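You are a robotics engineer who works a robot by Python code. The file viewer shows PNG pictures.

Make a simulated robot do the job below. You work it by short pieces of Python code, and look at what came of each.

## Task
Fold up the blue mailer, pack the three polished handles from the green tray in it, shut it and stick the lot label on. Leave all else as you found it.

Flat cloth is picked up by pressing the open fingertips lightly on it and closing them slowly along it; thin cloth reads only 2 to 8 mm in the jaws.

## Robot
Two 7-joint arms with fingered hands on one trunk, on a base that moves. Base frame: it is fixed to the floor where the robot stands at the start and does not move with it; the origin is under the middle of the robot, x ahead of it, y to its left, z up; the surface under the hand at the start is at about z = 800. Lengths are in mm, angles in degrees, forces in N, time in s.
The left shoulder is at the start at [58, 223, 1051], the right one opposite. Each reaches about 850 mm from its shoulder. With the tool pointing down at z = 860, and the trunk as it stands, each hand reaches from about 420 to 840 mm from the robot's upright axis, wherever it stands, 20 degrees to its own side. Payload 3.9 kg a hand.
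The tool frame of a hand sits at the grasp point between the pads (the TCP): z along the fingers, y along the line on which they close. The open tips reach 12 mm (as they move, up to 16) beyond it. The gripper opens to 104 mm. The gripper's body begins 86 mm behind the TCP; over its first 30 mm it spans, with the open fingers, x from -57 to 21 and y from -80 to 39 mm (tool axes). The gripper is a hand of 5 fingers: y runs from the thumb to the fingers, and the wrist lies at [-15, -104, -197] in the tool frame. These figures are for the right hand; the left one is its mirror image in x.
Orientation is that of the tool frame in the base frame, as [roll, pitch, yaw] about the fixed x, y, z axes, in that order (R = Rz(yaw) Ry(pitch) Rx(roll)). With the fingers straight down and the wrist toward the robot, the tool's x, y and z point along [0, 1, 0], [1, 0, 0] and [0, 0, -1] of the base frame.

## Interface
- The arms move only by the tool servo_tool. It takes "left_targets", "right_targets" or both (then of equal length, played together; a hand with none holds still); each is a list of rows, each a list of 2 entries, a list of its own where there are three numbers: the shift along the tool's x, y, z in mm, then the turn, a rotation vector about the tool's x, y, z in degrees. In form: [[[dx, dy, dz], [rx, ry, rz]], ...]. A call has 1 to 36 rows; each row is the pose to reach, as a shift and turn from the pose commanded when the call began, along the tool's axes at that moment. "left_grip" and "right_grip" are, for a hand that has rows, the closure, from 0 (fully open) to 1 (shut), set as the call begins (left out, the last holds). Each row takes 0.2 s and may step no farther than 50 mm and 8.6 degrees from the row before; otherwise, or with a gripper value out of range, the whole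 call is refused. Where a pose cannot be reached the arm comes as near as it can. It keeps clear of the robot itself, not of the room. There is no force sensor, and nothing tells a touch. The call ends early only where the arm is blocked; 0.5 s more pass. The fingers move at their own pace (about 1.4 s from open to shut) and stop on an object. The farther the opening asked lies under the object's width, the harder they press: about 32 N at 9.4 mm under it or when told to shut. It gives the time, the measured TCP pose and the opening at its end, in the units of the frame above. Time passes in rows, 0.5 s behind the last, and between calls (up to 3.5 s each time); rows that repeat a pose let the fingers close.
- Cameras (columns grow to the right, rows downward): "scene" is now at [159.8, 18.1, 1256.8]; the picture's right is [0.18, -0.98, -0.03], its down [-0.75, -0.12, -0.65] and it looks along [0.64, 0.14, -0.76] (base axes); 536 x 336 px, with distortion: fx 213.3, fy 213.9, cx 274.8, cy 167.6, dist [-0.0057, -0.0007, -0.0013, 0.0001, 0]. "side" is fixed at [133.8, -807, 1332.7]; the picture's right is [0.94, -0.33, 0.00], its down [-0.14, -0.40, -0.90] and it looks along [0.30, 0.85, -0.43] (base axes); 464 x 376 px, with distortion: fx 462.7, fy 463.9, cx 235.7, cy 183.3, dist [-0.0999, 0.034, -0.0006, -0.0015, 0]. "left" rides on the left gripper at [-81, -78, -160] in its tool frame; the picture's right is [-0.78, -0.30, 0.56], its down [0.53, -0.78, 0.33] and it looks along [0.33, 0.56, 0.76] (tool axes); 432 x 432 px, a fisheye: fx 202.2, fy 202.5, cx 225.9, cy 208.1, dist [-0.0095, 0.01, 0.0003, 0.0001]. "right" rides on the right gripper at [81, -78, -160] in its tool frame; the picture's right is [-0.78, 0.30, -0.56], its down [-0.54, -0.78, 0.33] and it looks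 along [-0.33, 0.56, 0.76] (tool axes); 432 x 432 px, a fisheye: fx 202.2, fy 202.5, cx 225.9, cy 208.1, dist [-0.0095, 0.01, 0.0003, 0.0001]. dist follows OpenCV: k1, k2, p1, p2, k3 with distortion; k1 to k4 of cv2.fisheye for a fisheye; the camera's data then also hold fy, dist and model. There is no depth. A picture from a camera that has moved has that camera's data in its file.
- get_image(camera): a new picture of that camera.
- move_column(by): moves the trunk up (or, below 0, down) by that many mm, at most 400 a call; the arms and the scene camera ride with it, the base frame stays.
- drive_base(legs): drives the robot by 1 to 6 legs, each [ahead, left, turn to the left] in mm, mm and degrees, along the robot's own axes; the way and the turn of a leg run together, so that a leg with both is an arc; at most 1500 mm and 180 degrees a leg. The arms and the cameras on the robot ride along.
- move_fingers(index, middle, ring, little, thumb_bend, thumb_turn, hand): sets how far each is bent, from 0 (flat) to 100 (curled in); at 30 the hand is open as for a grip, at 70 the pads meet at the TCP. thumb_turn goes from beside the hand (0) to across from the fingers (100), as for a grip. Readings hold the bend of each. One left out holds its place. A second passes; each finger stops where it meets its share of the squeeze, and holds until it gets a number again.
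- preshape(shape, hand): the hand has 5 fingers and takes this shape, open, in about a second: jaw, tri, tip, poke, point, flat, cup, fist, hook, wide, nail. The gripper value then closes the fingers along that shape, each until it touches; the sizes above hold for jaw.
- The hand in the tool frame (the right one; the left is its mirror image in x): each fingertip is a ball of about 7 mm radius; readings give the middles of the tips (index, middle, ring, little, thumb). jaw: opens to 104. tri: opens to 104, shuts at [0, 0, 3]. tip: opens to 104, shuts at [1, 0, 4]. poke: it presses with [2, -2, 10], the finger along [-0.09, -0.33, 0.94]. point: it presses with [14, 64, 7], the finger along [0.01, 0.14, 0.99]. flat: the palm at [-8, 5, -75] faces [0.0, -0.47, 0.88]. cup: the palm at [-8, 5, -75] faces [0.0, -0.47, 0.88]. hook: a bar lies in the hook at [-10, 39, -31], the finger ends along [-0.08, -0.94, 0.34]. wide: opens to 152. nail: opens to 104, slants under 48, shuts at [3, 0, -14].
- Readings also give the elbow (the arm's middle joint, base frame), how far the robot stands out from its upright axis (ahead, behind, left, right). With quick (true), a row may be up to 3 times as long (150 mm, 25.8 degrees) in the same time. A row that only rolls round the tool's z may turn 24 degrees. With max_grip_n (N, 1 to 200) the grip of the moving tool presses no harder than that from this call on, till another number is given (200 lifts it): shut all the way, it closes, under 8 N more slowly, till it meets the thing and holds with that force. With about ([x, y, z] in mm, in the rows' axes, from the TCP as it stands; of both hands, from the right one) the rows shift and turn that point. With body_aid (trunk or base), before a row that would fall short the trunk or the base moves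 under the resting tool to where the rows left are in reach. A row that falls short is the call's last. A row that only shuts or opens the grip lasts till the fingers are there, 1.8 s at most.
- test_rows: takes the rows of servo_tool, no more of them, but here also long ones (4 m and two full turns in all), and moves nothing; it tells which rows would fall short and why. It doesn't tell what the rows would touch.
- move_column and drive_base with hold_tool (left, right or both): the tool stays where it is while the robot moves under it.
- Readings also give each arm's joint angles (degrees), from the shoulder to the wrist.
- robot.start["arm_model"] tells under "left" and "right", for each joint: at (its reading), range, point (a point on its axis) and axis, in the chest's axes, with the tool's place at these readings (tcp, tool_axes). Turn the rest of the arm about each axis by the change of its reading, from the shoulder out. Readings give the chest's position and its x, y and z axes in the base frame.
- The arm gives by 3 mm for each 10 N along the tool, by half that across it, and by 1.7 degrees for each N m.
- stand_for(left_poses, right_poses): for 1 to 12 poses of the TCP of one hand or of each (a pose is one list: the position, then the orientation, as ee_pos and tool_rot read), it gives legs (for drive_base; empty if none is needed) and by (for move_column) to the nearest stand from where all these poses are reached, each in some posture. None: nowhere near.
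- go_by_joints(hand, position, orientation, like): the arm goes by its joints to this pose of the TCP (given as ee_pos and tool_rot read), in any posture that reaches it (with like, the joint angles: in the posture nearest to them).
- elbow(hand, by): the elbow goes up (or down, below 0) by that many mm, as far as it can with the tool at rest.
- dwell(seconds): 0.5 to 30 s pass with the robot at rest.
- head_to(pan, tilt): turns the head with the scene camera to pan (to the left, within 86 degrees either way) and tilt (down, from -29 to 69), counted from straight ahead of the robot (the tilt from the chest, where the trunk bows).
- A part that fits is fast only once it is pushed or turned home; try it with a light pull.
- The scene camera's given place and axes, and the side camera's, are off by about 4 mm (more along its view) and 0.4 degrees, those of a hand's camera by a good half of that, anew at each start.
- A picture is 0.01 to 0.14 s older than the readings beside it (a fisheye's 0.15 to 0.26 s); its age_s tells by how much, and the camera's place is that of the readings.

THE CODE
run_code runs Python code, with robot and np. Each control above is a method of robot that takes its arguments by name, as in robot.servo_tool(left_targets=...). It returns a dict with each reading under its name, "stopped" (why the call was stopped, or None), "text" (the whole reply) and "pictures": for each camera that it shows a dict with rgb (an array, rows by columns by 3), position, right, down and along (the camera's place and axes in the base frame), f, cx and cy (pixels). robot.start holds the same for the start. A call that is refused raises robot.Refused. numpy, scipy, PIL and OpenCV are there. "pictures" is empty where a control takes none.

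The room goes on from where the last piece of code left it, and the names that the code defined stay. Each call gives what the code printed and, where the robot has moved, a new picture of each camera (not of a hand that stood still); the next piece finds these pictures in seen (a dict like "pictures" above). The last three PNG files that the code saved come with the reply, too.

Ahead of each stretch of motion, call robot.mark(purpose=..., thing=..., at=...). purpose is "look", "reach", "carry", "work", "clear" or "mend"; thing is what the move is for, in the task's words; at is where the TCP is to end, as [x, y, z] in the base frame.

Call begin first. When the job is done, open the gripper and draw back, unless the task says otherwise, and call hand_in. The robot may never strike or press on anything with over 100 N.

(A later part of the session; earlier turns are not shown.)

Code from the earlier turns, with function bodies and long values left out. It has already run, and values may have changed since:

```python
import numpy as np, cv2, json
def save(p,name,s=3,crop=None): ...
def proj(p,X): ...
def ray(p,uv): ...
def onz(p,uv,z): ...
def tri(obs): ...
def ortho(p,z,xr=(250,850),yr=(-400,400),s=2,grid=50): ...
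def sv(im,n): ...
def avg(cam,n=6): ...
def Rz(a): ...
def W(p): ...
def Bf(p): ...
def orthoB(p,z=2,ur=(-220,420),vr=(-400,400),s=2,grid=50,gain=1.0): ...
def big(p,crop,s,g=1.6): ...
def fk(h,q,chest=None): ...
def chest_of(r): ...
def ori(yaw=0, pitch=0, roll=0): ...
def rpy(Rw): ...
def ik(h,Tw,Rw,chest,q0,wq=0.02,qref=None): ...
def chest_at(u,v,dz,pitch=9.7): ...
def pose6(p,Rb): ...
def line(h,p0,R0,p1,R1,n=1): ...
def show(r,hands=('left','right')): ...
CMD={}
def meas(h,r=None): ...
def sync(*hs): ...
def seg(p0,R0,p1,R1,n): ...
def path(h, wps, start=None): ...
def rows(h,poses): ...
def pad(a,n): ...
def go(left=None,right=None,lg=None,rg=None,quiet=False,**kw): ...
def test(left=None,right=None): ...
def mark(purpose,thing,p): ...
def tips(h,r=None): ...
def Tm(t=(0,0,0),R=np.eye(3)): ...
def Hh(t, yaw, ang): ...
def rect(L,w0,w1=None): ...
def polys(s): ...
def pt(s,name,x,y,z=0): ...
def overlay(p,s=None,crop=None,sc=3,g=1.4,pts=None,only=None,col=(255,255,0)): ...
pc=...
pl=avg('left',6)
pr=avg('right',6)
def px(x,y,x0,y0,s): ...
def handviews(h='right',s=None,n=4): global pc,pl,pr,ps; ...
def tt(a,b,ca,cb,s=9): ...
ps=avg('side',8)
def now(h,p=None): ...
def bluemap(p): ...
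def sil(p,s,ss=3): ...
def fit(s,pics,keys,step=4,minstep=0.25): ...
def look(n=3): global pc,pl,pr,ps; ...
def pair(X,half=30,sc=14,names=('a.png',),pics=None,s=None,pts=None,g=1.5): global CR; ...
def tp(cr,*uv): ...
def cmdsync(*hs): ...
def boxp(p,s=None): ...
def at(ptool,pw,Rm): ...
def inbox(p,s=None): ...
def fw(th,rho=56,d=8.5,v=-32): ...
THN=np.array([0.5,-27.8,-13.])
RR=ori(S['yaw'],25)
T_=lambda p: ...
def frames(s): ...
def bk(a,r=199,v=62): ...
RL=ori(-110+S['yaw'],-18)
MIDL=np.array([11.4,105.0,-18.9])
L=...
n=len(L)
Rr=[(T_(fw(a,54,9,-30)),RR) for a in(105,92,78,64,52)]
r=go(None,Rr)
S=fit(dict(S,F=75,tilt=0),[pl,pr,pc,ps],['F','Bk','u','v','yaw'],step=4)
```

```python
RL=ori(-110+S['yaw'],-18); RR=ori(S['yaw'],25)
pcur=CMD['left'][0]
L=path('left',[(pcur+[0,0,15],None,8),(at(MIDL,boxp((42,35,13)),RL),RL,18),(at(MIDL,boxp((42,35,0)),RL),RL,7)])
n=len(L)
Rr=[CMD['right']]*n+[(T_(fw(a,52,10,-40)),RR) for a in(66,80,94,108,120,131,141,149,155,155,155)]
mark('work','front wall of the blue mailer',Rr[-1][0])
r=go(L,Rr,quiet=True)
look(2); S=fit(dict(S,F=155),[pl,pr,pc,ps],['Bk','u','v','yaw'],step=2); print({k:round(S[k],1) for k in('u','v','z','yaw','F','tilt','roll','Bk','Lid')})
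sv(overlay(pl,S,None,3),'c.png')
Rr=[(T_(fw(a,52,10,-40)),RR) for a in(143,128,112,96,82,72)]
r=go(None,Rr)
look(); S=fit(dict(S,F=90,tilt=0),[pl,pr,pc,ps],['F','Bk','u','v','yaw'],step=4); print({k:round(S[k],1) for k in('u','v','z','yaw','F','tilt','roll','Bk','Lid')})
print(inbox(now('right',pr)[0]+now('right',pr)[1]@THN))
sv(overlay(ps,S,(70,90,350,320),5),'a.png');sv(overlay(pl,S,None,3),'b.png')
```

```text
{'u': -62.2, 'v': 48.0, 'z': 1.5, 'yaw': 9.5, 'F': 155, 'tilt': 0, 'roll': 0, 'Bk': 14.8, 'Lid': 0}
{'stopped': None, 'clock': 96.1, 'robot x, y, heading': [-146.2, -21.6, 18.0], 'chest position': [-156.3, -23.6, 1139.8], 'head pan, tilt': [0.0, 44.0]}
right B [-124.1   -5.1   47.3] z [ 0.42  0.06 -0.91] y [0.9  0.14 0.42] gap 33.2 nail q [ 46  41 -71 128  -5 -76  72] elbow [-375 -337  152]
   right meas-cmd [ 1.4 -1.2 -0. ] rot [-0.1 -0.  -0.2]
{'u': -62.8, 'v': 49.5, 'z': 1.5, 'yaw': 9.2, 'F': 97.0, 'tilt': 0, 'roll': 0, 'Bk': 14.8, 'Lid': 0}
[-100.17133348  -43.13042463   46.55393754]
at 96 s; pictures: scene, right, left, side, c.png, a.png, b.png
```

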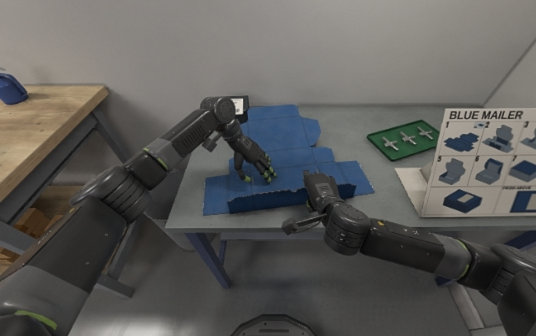

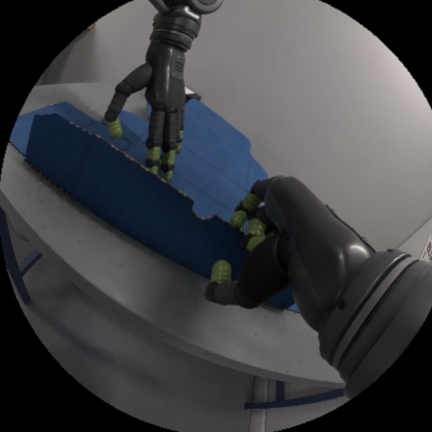

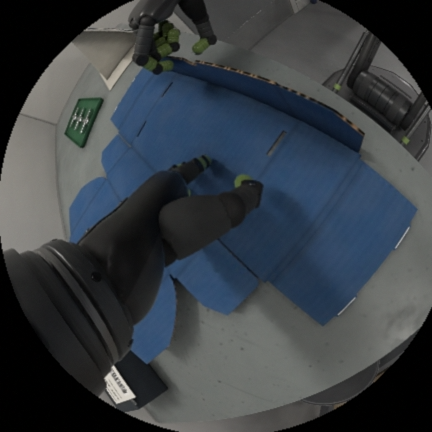

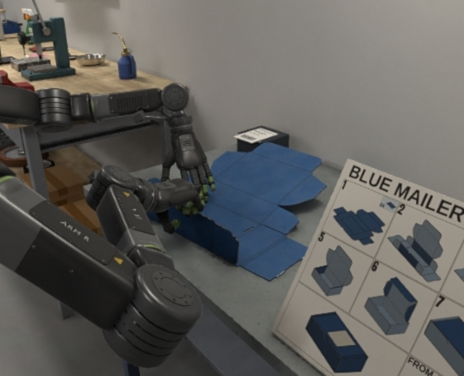

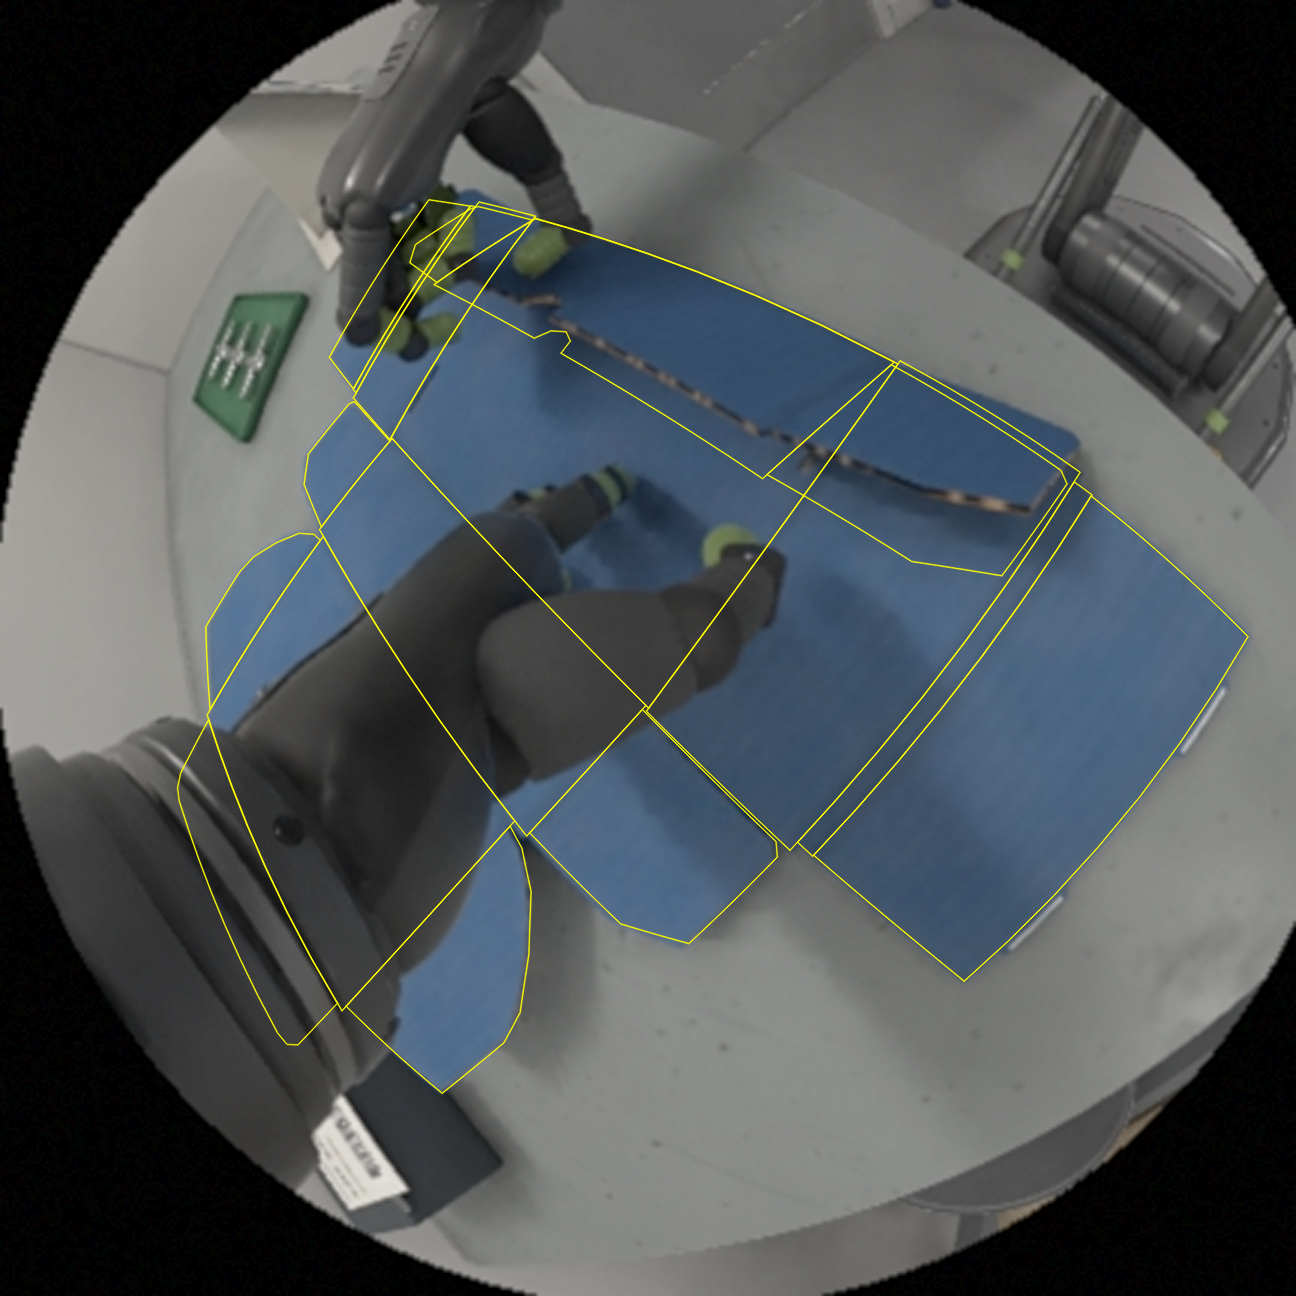

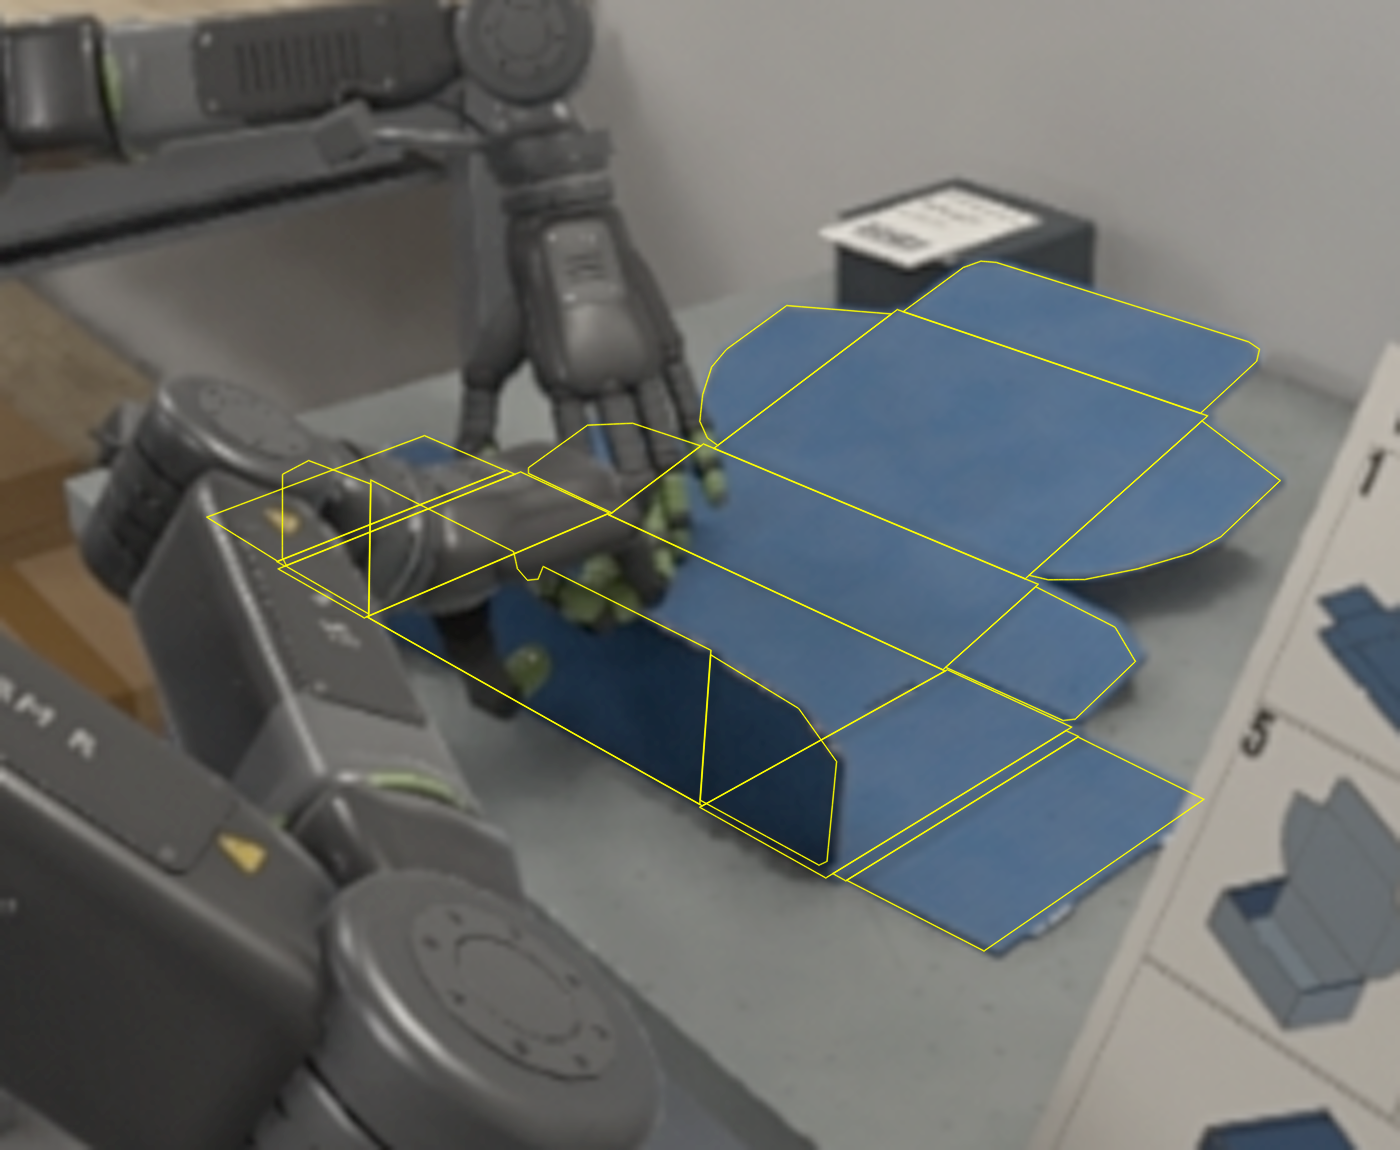

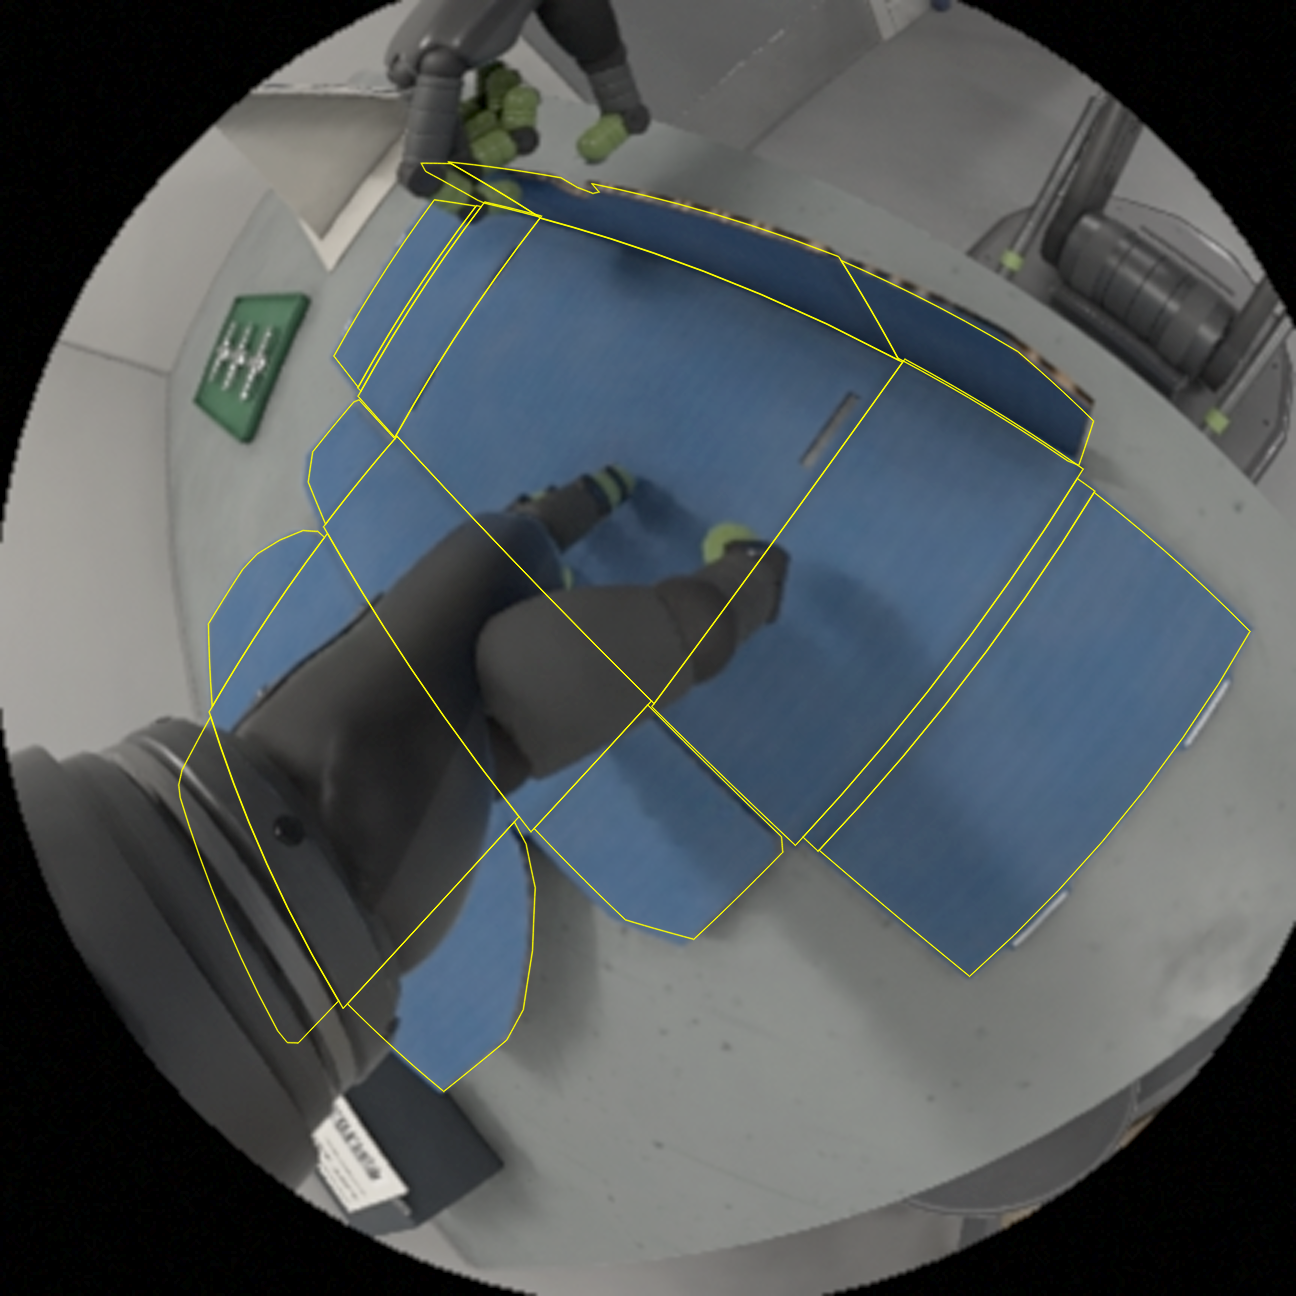

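```python
RRh=ori(S['yaw']+30,0)
hp=boxp((0,-234,75))
Rr=path('right',[(CMD['right'][0]+boxp((-8,0,40))-boxp((0,0,0)),None,20),(boxp((-30,-170,110)),ori(S['yaw']+20,8),42),(hp,RRh,35)])
test(None,Rr)
mark('reach','right side panel of the blue mailer',hp)
r=go(None,Rr)
r=robot.preshape(shape='jaw',hand='right'); show(r,())
look(); S=fit(dict(S,F=90,tilt=0),[pl,pr,pc,ps],['F','Bk','u','v','yaw','eFL','eFR'],step=4); print({k:round(S[k],1) for k in('u','v','z','yaw','F','eFL','eFR','Bk','Lid')})
sv(overlay(pr,S,None,3),'a.png');sv(overlay(pl,S,None,3),'b.png')
```

```text
every row is in reach
right fingertips at the last pose, as now bent (base frame): [[483.0, -84.0, 890.0], [477.0, -113.0, 923.0], [488.0, -125.0, 931.0], [497.0, -133.0, 937.0], [457.0, -125.0, 891.0]]
{'stopped': None, 'clock': 98.6, 'robot x, y, heading': [-146.2, -21.6, 18.0], 'chest position': [-155.7, -24.3, 1140.0], 'head pan, tilt': [0.0, 44.0]}
right B [ -25.5 -182.9   77.5] z [-0. -0. -1.] y [ 0.77  0.63 -0.01] gap 33.4 nail q [ 71  55 -67  88  83 -57 -10] elbow [-369 -398  267]
   right meas-cmd [-0.4 -1.5  2.5] rot [-0.2  0.2 -0. ]
{'stopped': None, 'clock': 99.5, 'robot x, y, heading': [-146.2, -21.6, 18.0], 'chest position': [-155.9, -24.4, 1140.0], 'head pan, tilt': [0.0, 44.0]}
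{'u': -61.0, 'v': 48.5, 'z': 1.5, 'yaw': 9.4, 'F': 96.8, 'eFL': -1.0, 'eFR': -0.2, 'Bk': 14.5, 'Lid': 0}
at 99 s; pictures: scene, right, side, a.png, b.png
```

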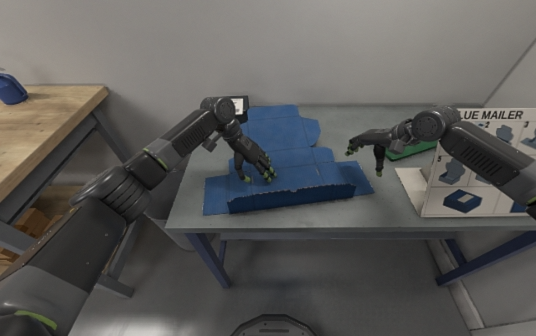

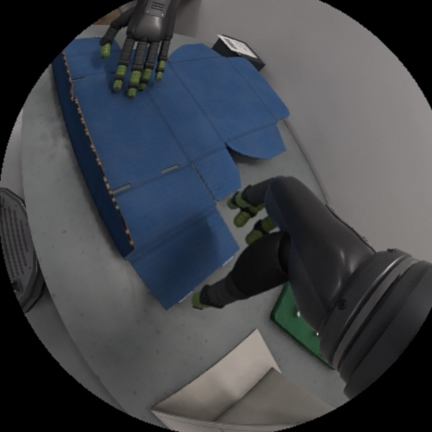

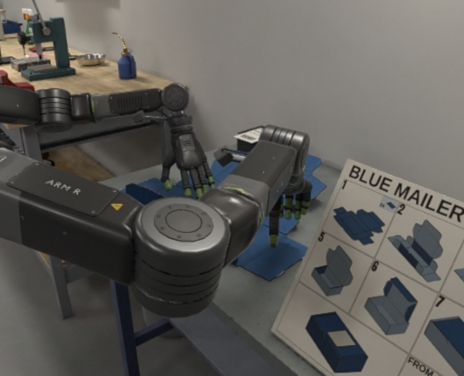

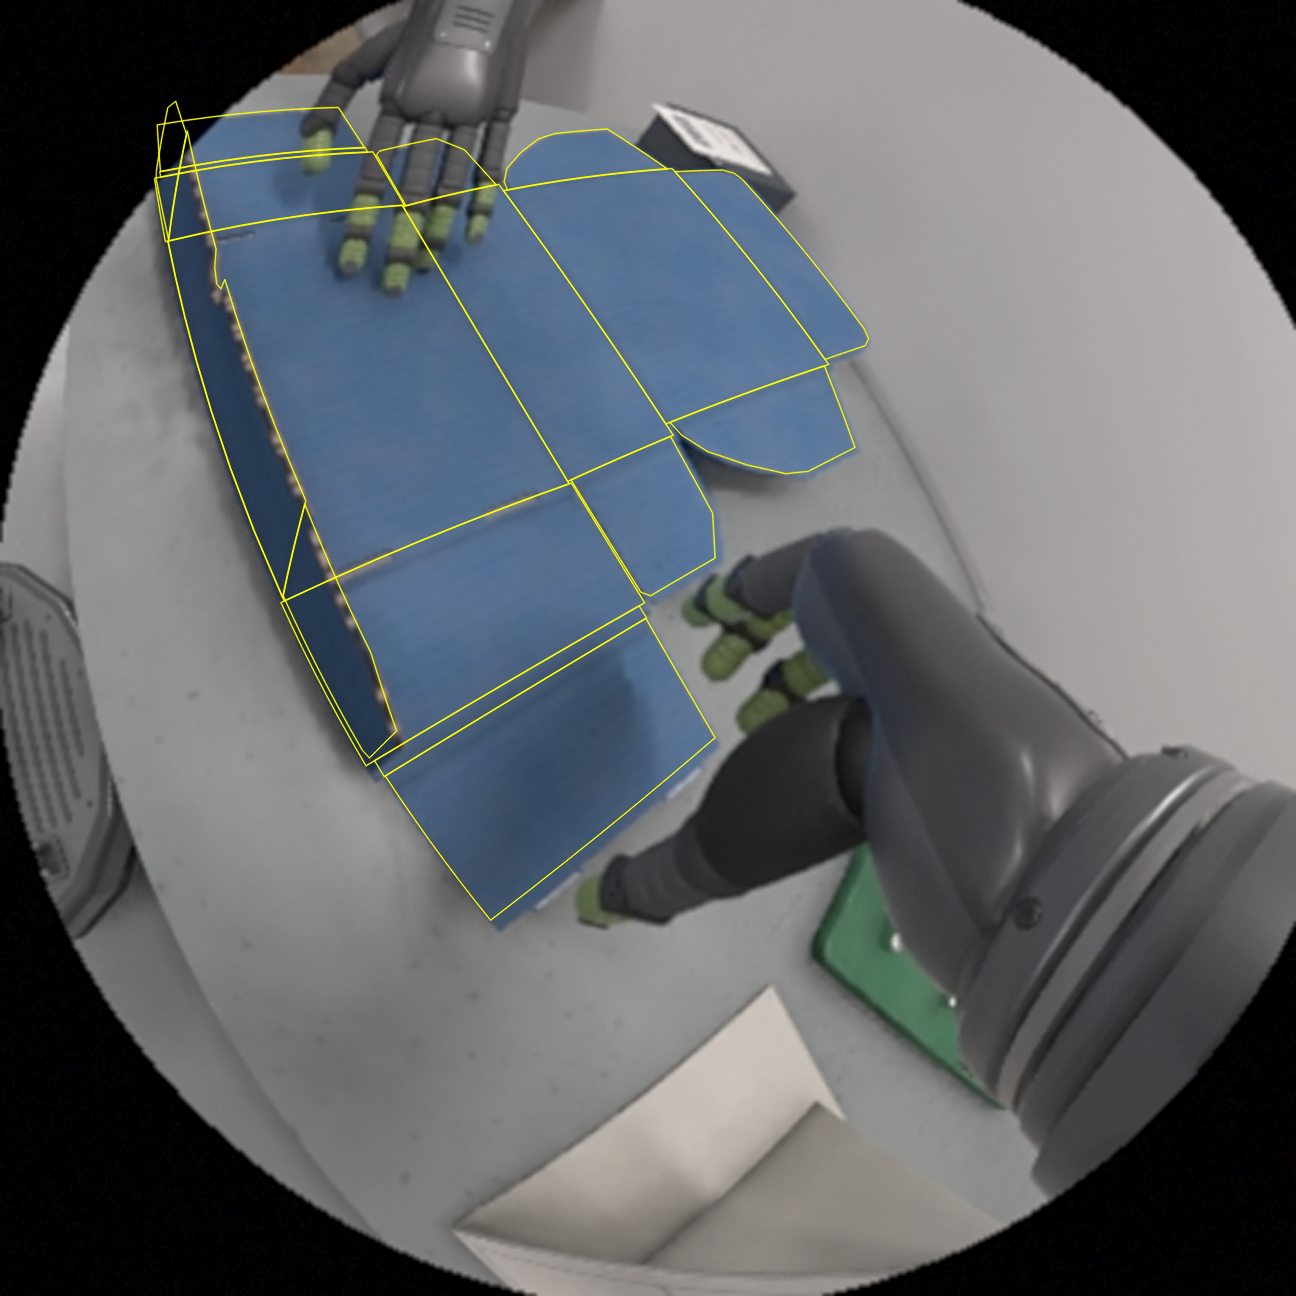

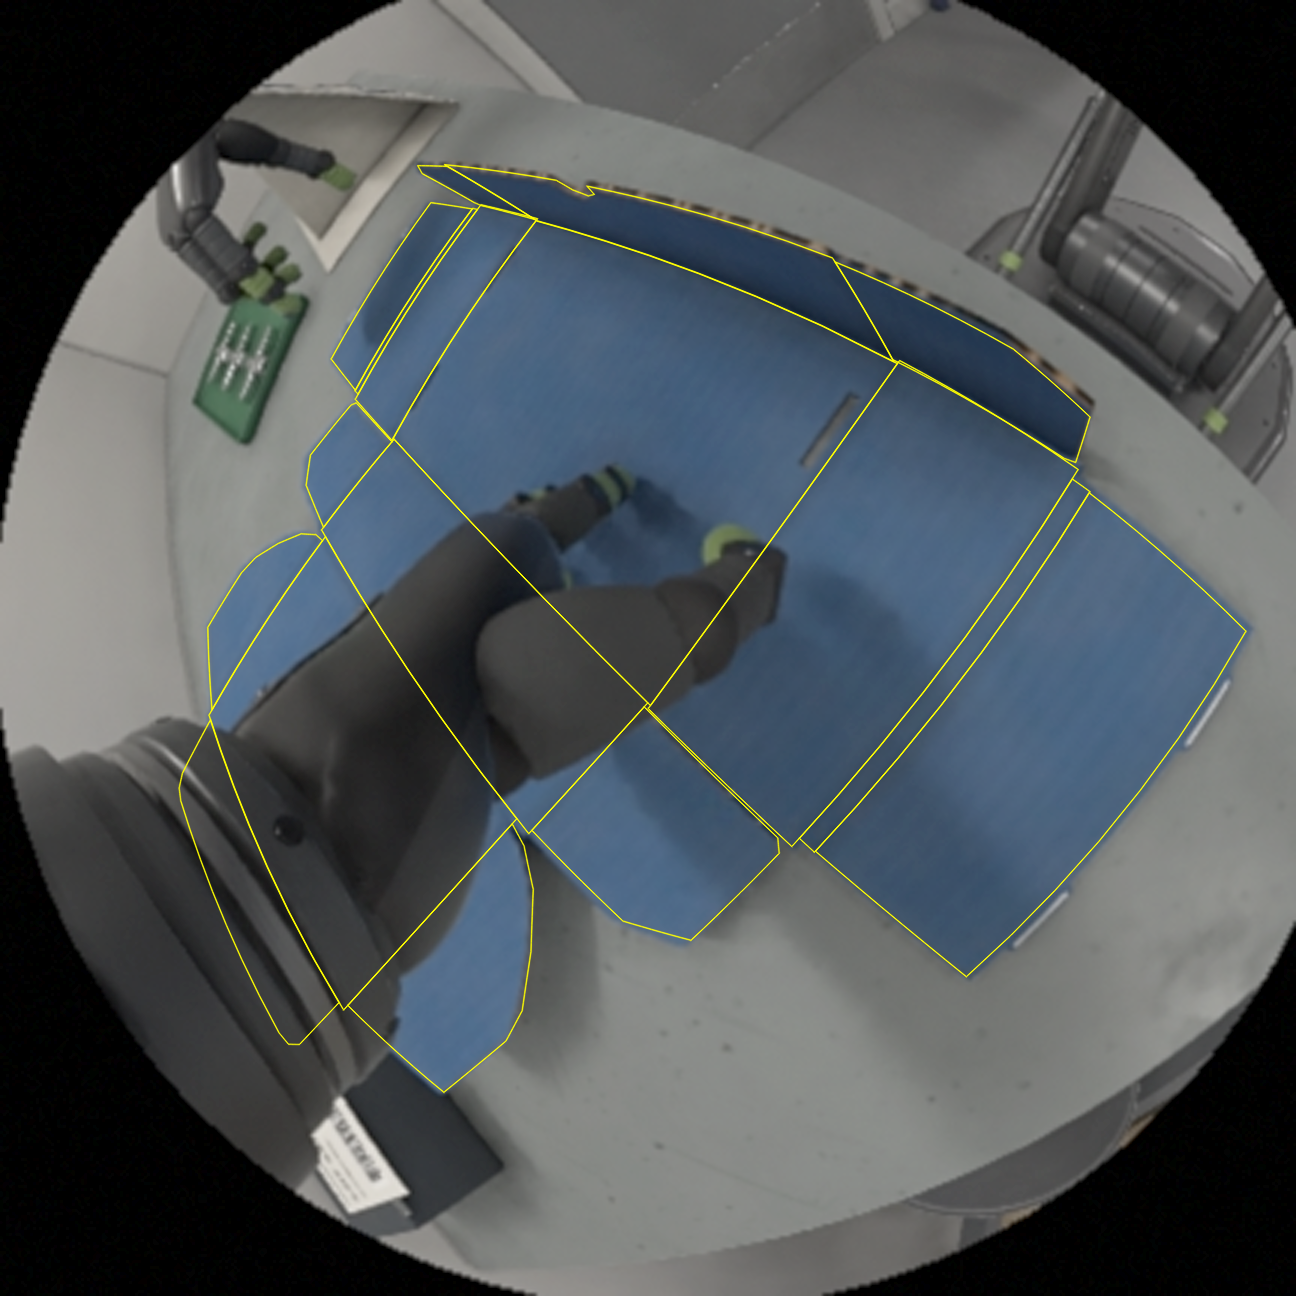

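```python
cmdsync('right')
RRh=ori(S['yaw']+22,0.5)
Rr=path('right',[(boxp((0,-237,24)),RRh,18),(boxp((0,-237,8)),RRh,6)])
mark('reach','right side panel of the blue mailer',Rr[-1][0])
r=go(None,Rr,rg=0.25); print(np.round(inbox(tips('right'))))
IDXL=np.array([-11.,95,-22])
RLp=ori(-47,20)
tip0=boxp((210,140,19)); yv=Rz(-47)@[1,0,0]
L=path('left',[(CMD['left'][0]+[0,10,45],None,20),(at(IDXL,boxp((120,190,85)),ori(-70,0)),ori(-70,0),42),(at(IDXL,tip0-58*yv+[0,0,40],RLp),RLp,30)])
test(L)
mark('reach','lid of the blue mailer',L[-1][0])
r=go(L)
r=robot.preshape(shape='flat',hand='left'); show(r,()); print(r['left_fingertips']); print(np.round(inbox(tips('left'))))
look(); S=fit(S,[pl,pr,pc,ps],['F','Bk','u','v','yaw'],step=2); print({k:round(S[k],1) for k in('u','v','z','yaw','F','eFL','eFR','Bk','Lid')})
sv(overlay(pl,S,None,3),'b.png')
```

```text
right cmd corrected by [-1.  -0.5  1.1]
{'stopped': None, 'clock': 101.2, 'robot x, y, heading': [-146.2, -21.6, 18.0], 'chest position': [-155.5, -24.5, 1139.9], 'head pan, tilt': [0.0, 44.0]}
right B [ -21.5 -185.6   13.2] z [ 0.01  0.   -1.  ] y [0.85 0.52 0.01] gap 77.3 jaw q [ 64  54 -69  87  73 -48  -1] elbow [-374 -394  241]
   right meas-cmd [ 0.8 -0.3  5.2] rot [-0.3 -0.2 -0. ]
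[[  40. -214.   10.]
 [  46. -232.   10.]
 [  54. -245.   14.]
 [  62. -259.   28.]
 [ -44. -256.   10.]]
every row is in reach
left fingertips at the last pose, as now bent (base frame): [[438.0, 350.0, 857.0], [462.0, 367.0, 860.0], [455.0, 392.0, 845.0], [452.0, 421.0, 862.0], [368.0, 355.0, 843.0]]
{'stopped': None, 'clock': 104.1, 'robot x, y, heading': [-146.2, -21.6, 18.0], 'chest position': [-156.4, -23.4, 1139.7], 'head pan, tilt': [0.0, 44.0]}
left B [ 35.7 329.1   6.2] z [ 0.24 -0.25 -0.94] y [ 0.64 -0.68  0.35] gap 58.4 fingers q [ 47  38 -36  67  90 -50 -51] elbow [-370  501  153]
   left meas-cmd [-0.4 -1.5  0.4] rot [-0.  -0.3  0.3]
{'stopped': None, 'clock': 105.0, 'robot x, y, heading': [-146.2, -21.5, 18.0], 'chest position': [-156.2, -23.3, 1139.7], 'head pan, tilt': [0.0, 44.0]}
[[-11.0, 91.1, -17.7], [11.1, 106.6, -18.9], [33.8, 99.1, -25.0], [55.0, 72.8, -32.6], [-40.4, 55.9, -46.4]]
[[176. 188.  54.]
 [202. 189.  60.]
 [216. 209.  64.]
 [219. 243.  62.]
 [128. 208.  69.]]
{'u': -60.5, 'v': 47.0, 'z': 1.5, 'yaw': 9.3, 'F': 90.5, 'eFL': -1.0, 'eFR': -0.2, 'Bk': 15.0, 'Lid': 0}
at 105 s; pictures: scene, right, left, side, b.png
```

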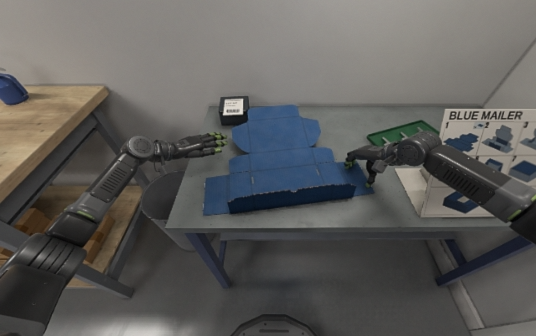

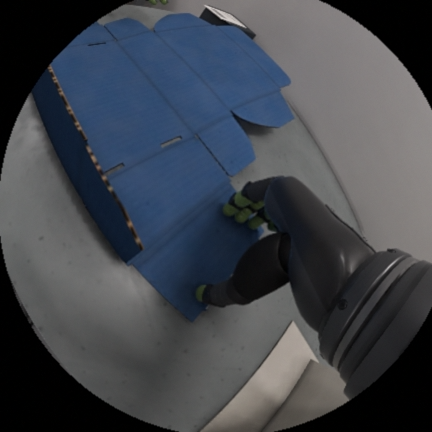

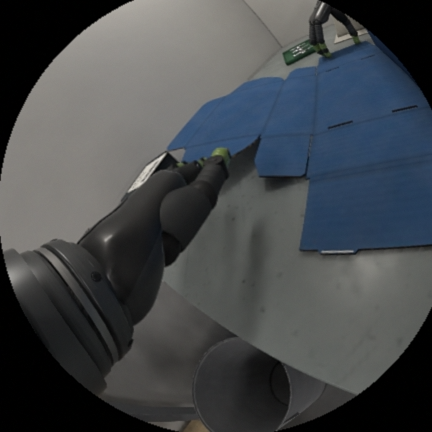

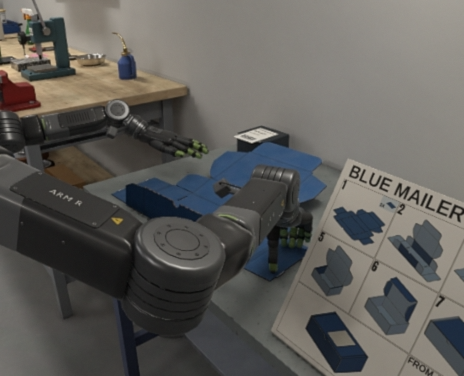

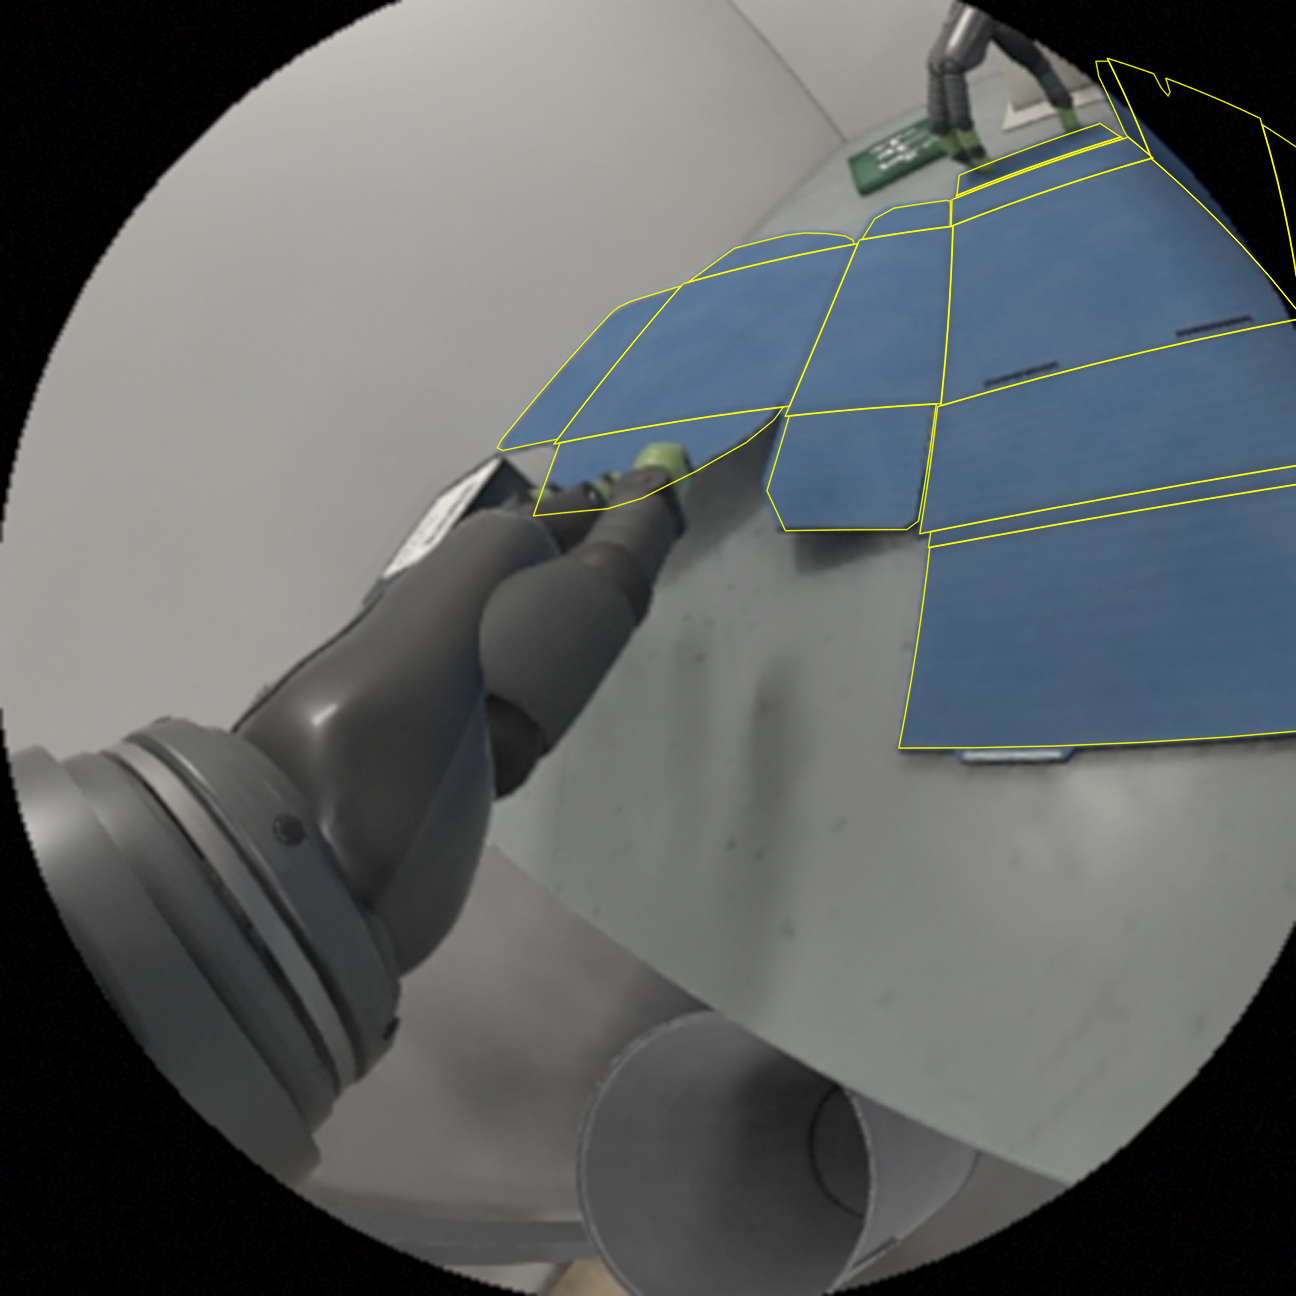

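```python
S.update(F=96)
IDXL=np.array([-11.,91.1,-17.7])
def peg(ph,r,v=140,d=10):
    t=np.radians(ph); return boxp((76+r*np.cos(t)+d*np.sin(t),v,2+r*np.sin(t)-d*np.cos(t)))
def pegpose(ph,r,yaw,v=140):
    Rm=ori(yaw,20); return (at(IDXL,peg(ph,r,v),Rm),Rm)
L=path('left',[(at(IDXL,boxp((175,190,16)),RLp),RLp,14),(at(IDXL,boxp((210,140,16)),RLp),RLp,13)])
L+=[pegpose(*a) for a in[(14,137,-47),(18,140,-48),(24,145,-50),(31,151,-53),(38,157,-56),(45,162,-60),(52,166,-64),(59,168,-68),(65,168,-72)]]
Rr=path('right',[(CMD['right'][0]+[0,0,-3],None,2)])
test(L)
mark('work','back wall of the blue mailer',L[-1][0])
r=go(L,Rr)
look(); S=fit(dict(S,Bk=62),[pl,pr,pc,ps],['Bk','Lid','u','v','yaw','dL'],step=4); print({k:round(S[k],1) for k in('u','v','z','yaw','F','dL','Bk','Lid')})
print(np.round(inbox(tips('left'))))
sv(overlay(pr,S,None,3),'a.png');sv(overlay(pl,S,None,3),'b.png')
```

```text
every row is in reach
left fingertips at the last pose, as now bent (base frame): [[445.0, 298.0, 950.0], [471.0, 300.0, 956.0], [483.0, 320.0, 959.0], [486.0, 354.0, 958.0], [396.0, 316.0, 965.0]]
{'stopped': None, 'clock': 109.0, 'robot x, y, heading': [-146.2, -21.6, 18.0], 'chest position': [-156.5, -24.1, 1140.7], 'head pan, tilt': [0.0, 44.0]}
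left B [ 55.1 289.6 102.5] z [ 0.1  -0.32 -0.94] y [ 0.29 -0.89  0.34] gap 0.1 flat q [ 69  26 -37  42  98 -78 -73] elbow [-284  444  228]
right B [ -20.7 -185.7   14.6] z [ 0.01  0.   -1.  ] y [0.85 0.52 0.01] gap 77.9 jaw q [ 64  54 -69  87  73 -48  -1] elbow [-373 -389  244]
   left meas-cmd [-1.6  0.1  0.3] rot [0.1 0.3 0.1]
   right meas-cmd [ 1.6 -0.4  9.6] rot [-0.1 -0.4  0. ]
{'u': -67.5, 'v': 24.8, 'z': 1.5, 'yaw': 12.5, 'F': 96, 'dL': 31.5, 'Bk': 49.8, 'Lid': -6.5}
[[173. 148. 160.]
 [197. 140. 156.]
 [218. 151. 158.]
 [238. 180. 159.]
 [141. 190. 166.]]
at 109 s; pictures: scene, left, side, a.png, b.png
```

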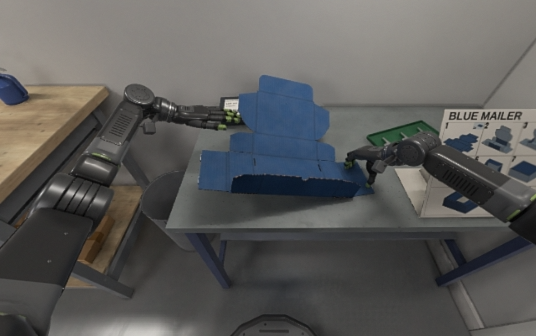

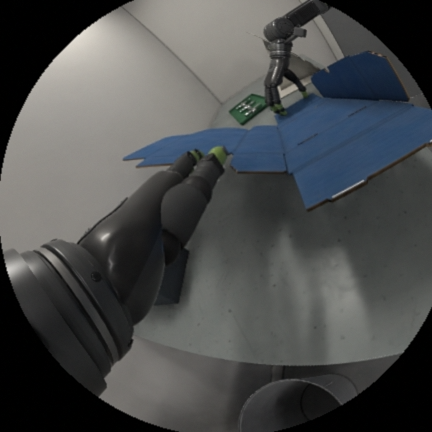

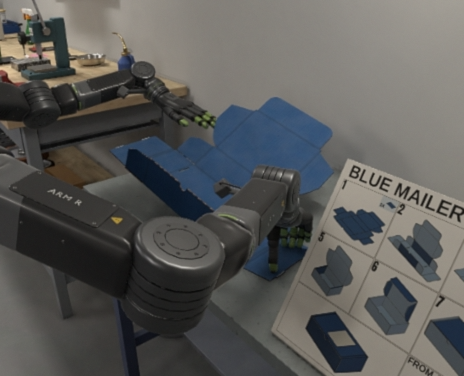

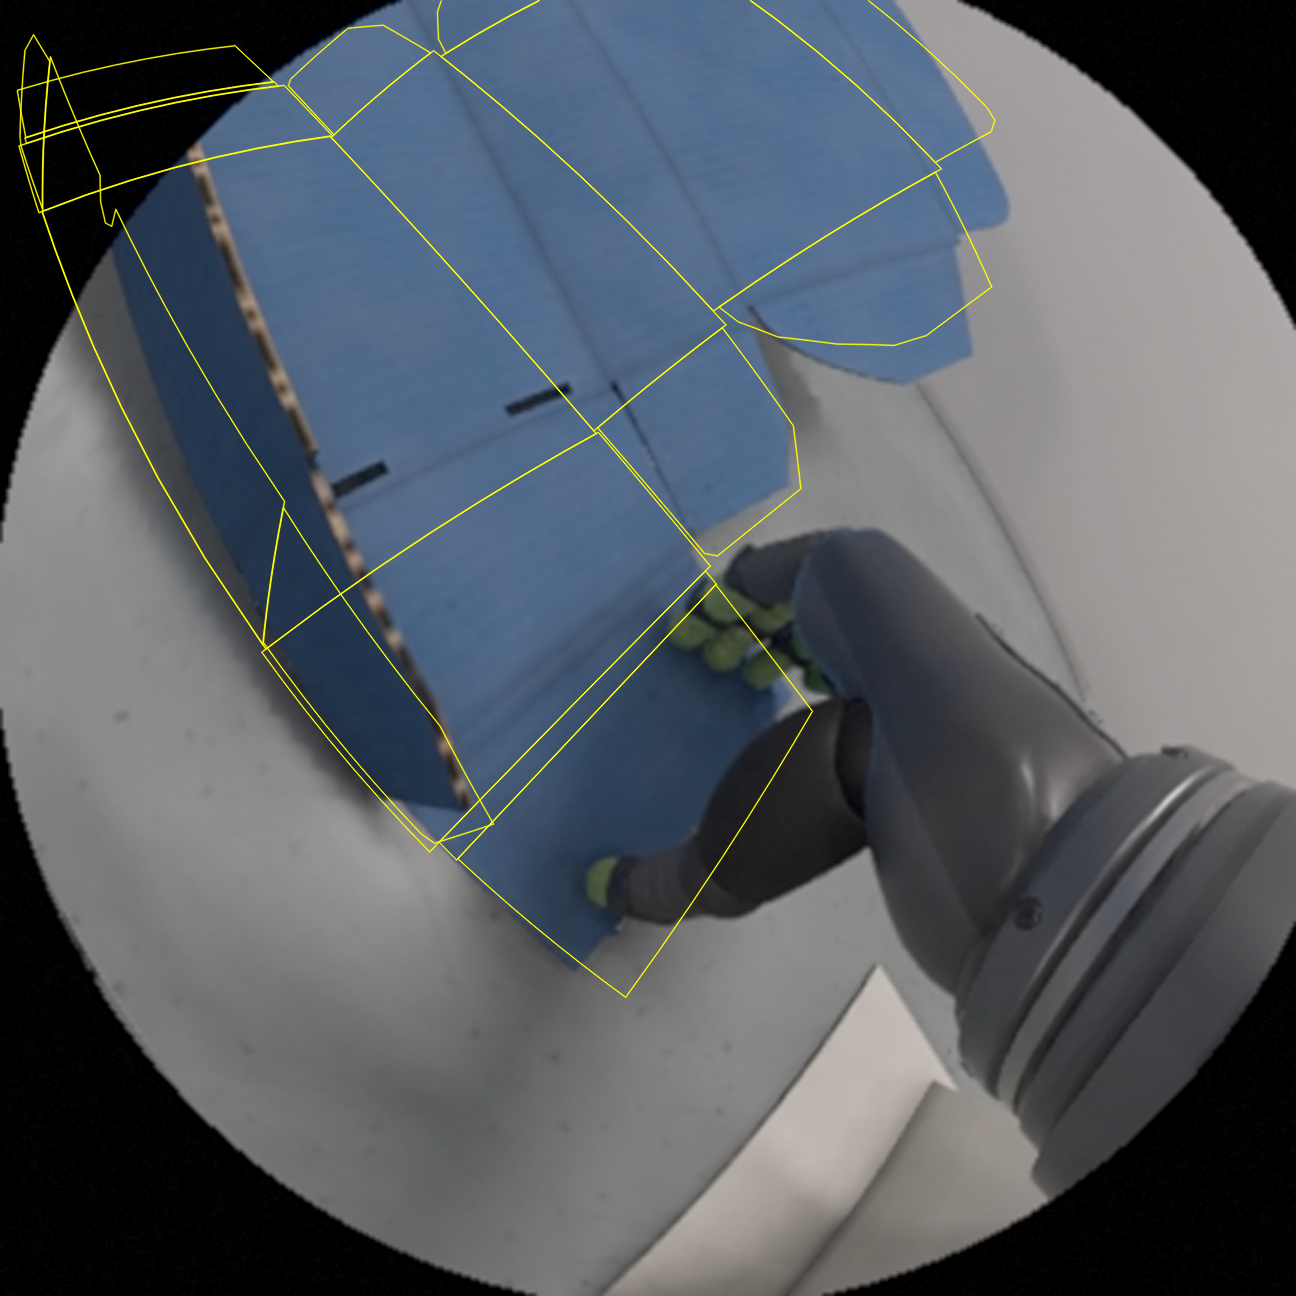

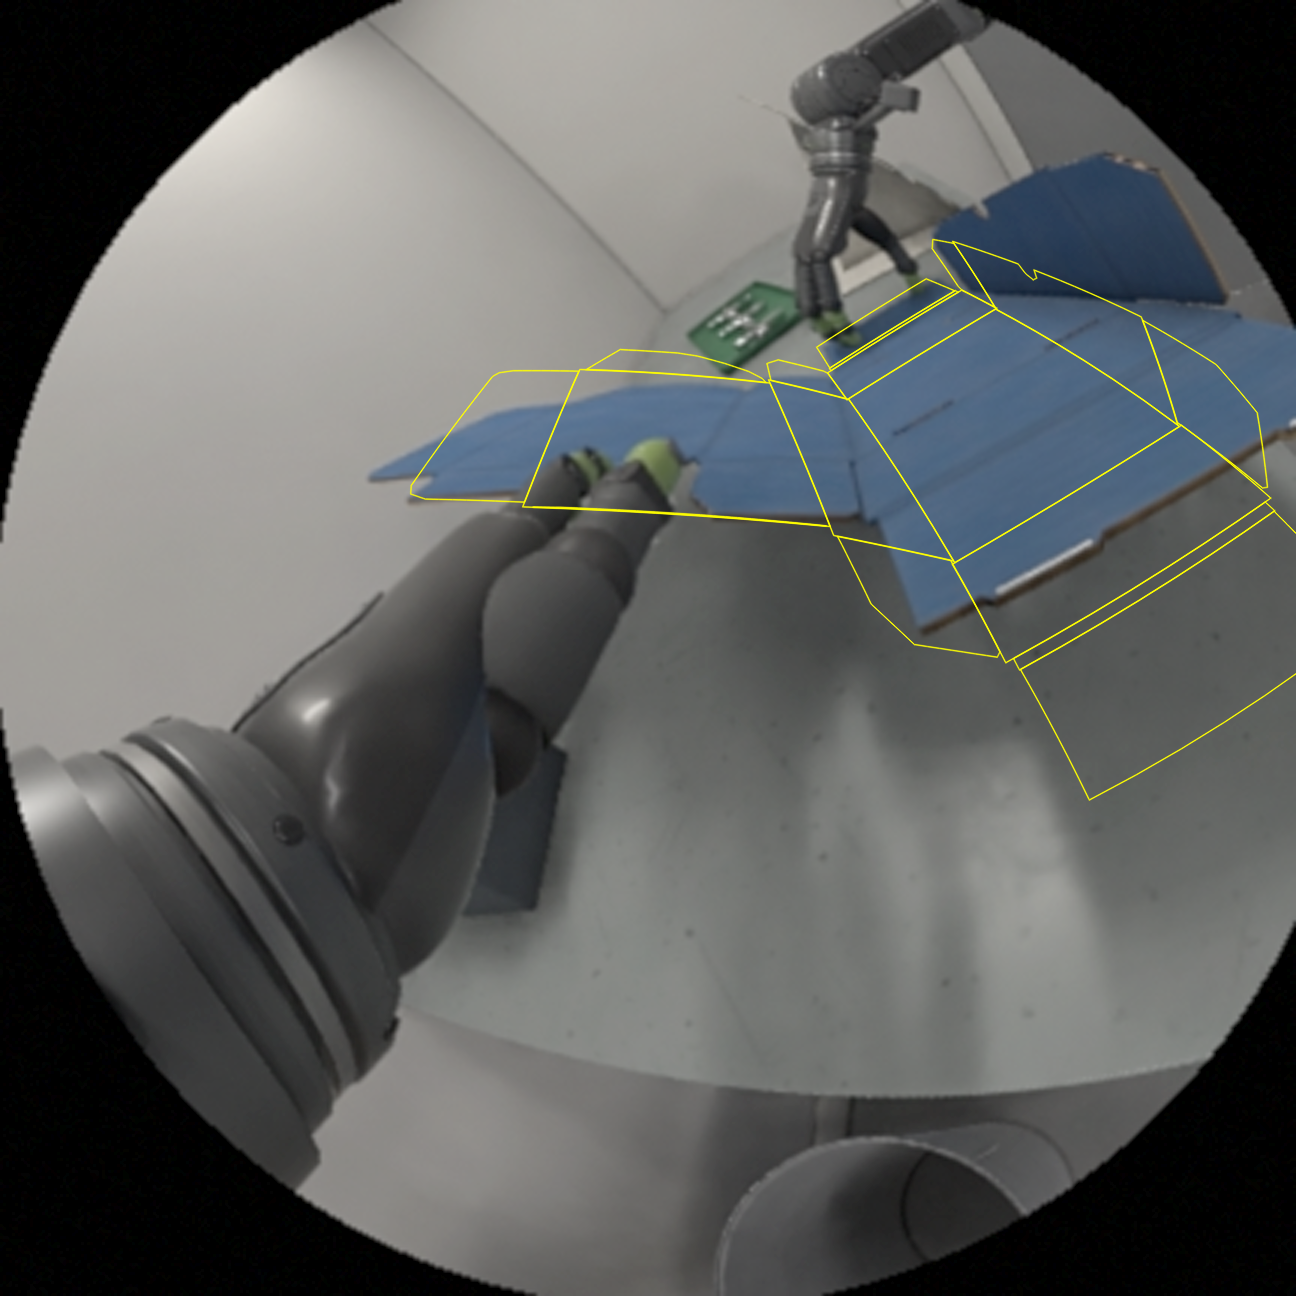

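```python
S.update(u=-60.5,v=47,yaw=9.3,Bk=15,Lid=0,dL=0)
L=[pegpose(*a) for a in[(58,168,-68),(50,165,-63),(42,160,-58),(34,154,-54),(26,147,-51),(19,141,-48),(15,138,-47)]]
mark('mend','back wall of the blue mailer',L[-1][0])
r=go(L,quiet=True)
look(); S=fit(dict(S,Bk=17),[pl,pr,pc,ps],['Bk','u','v','yaw'],step=4); print({k:round(S[k],1) for k in('u','v','z','yaw','F','dL','Bk','Lid')})
print(np.round(inbox(tips('left'))))
sv(overlay(pr,S,None,3),'a.png');sv(overlay(pl,S,None,3),'b.png')
```

```text
{'u': -36.8, 'v': 47.5, 'z': 1.5, 'yaw': 4.4, 'F': 96, 'dL': 0, 'Bk': 19.0, 'Lid': 0}
[[177. 158.  39.]
 [202. 164.  36.]
 [213. 183.  37.]
 [214. 218.  38.]
 [127. 173.  45.]]
at 111 s; pictures: scene, left, side, a.png, b.png
```

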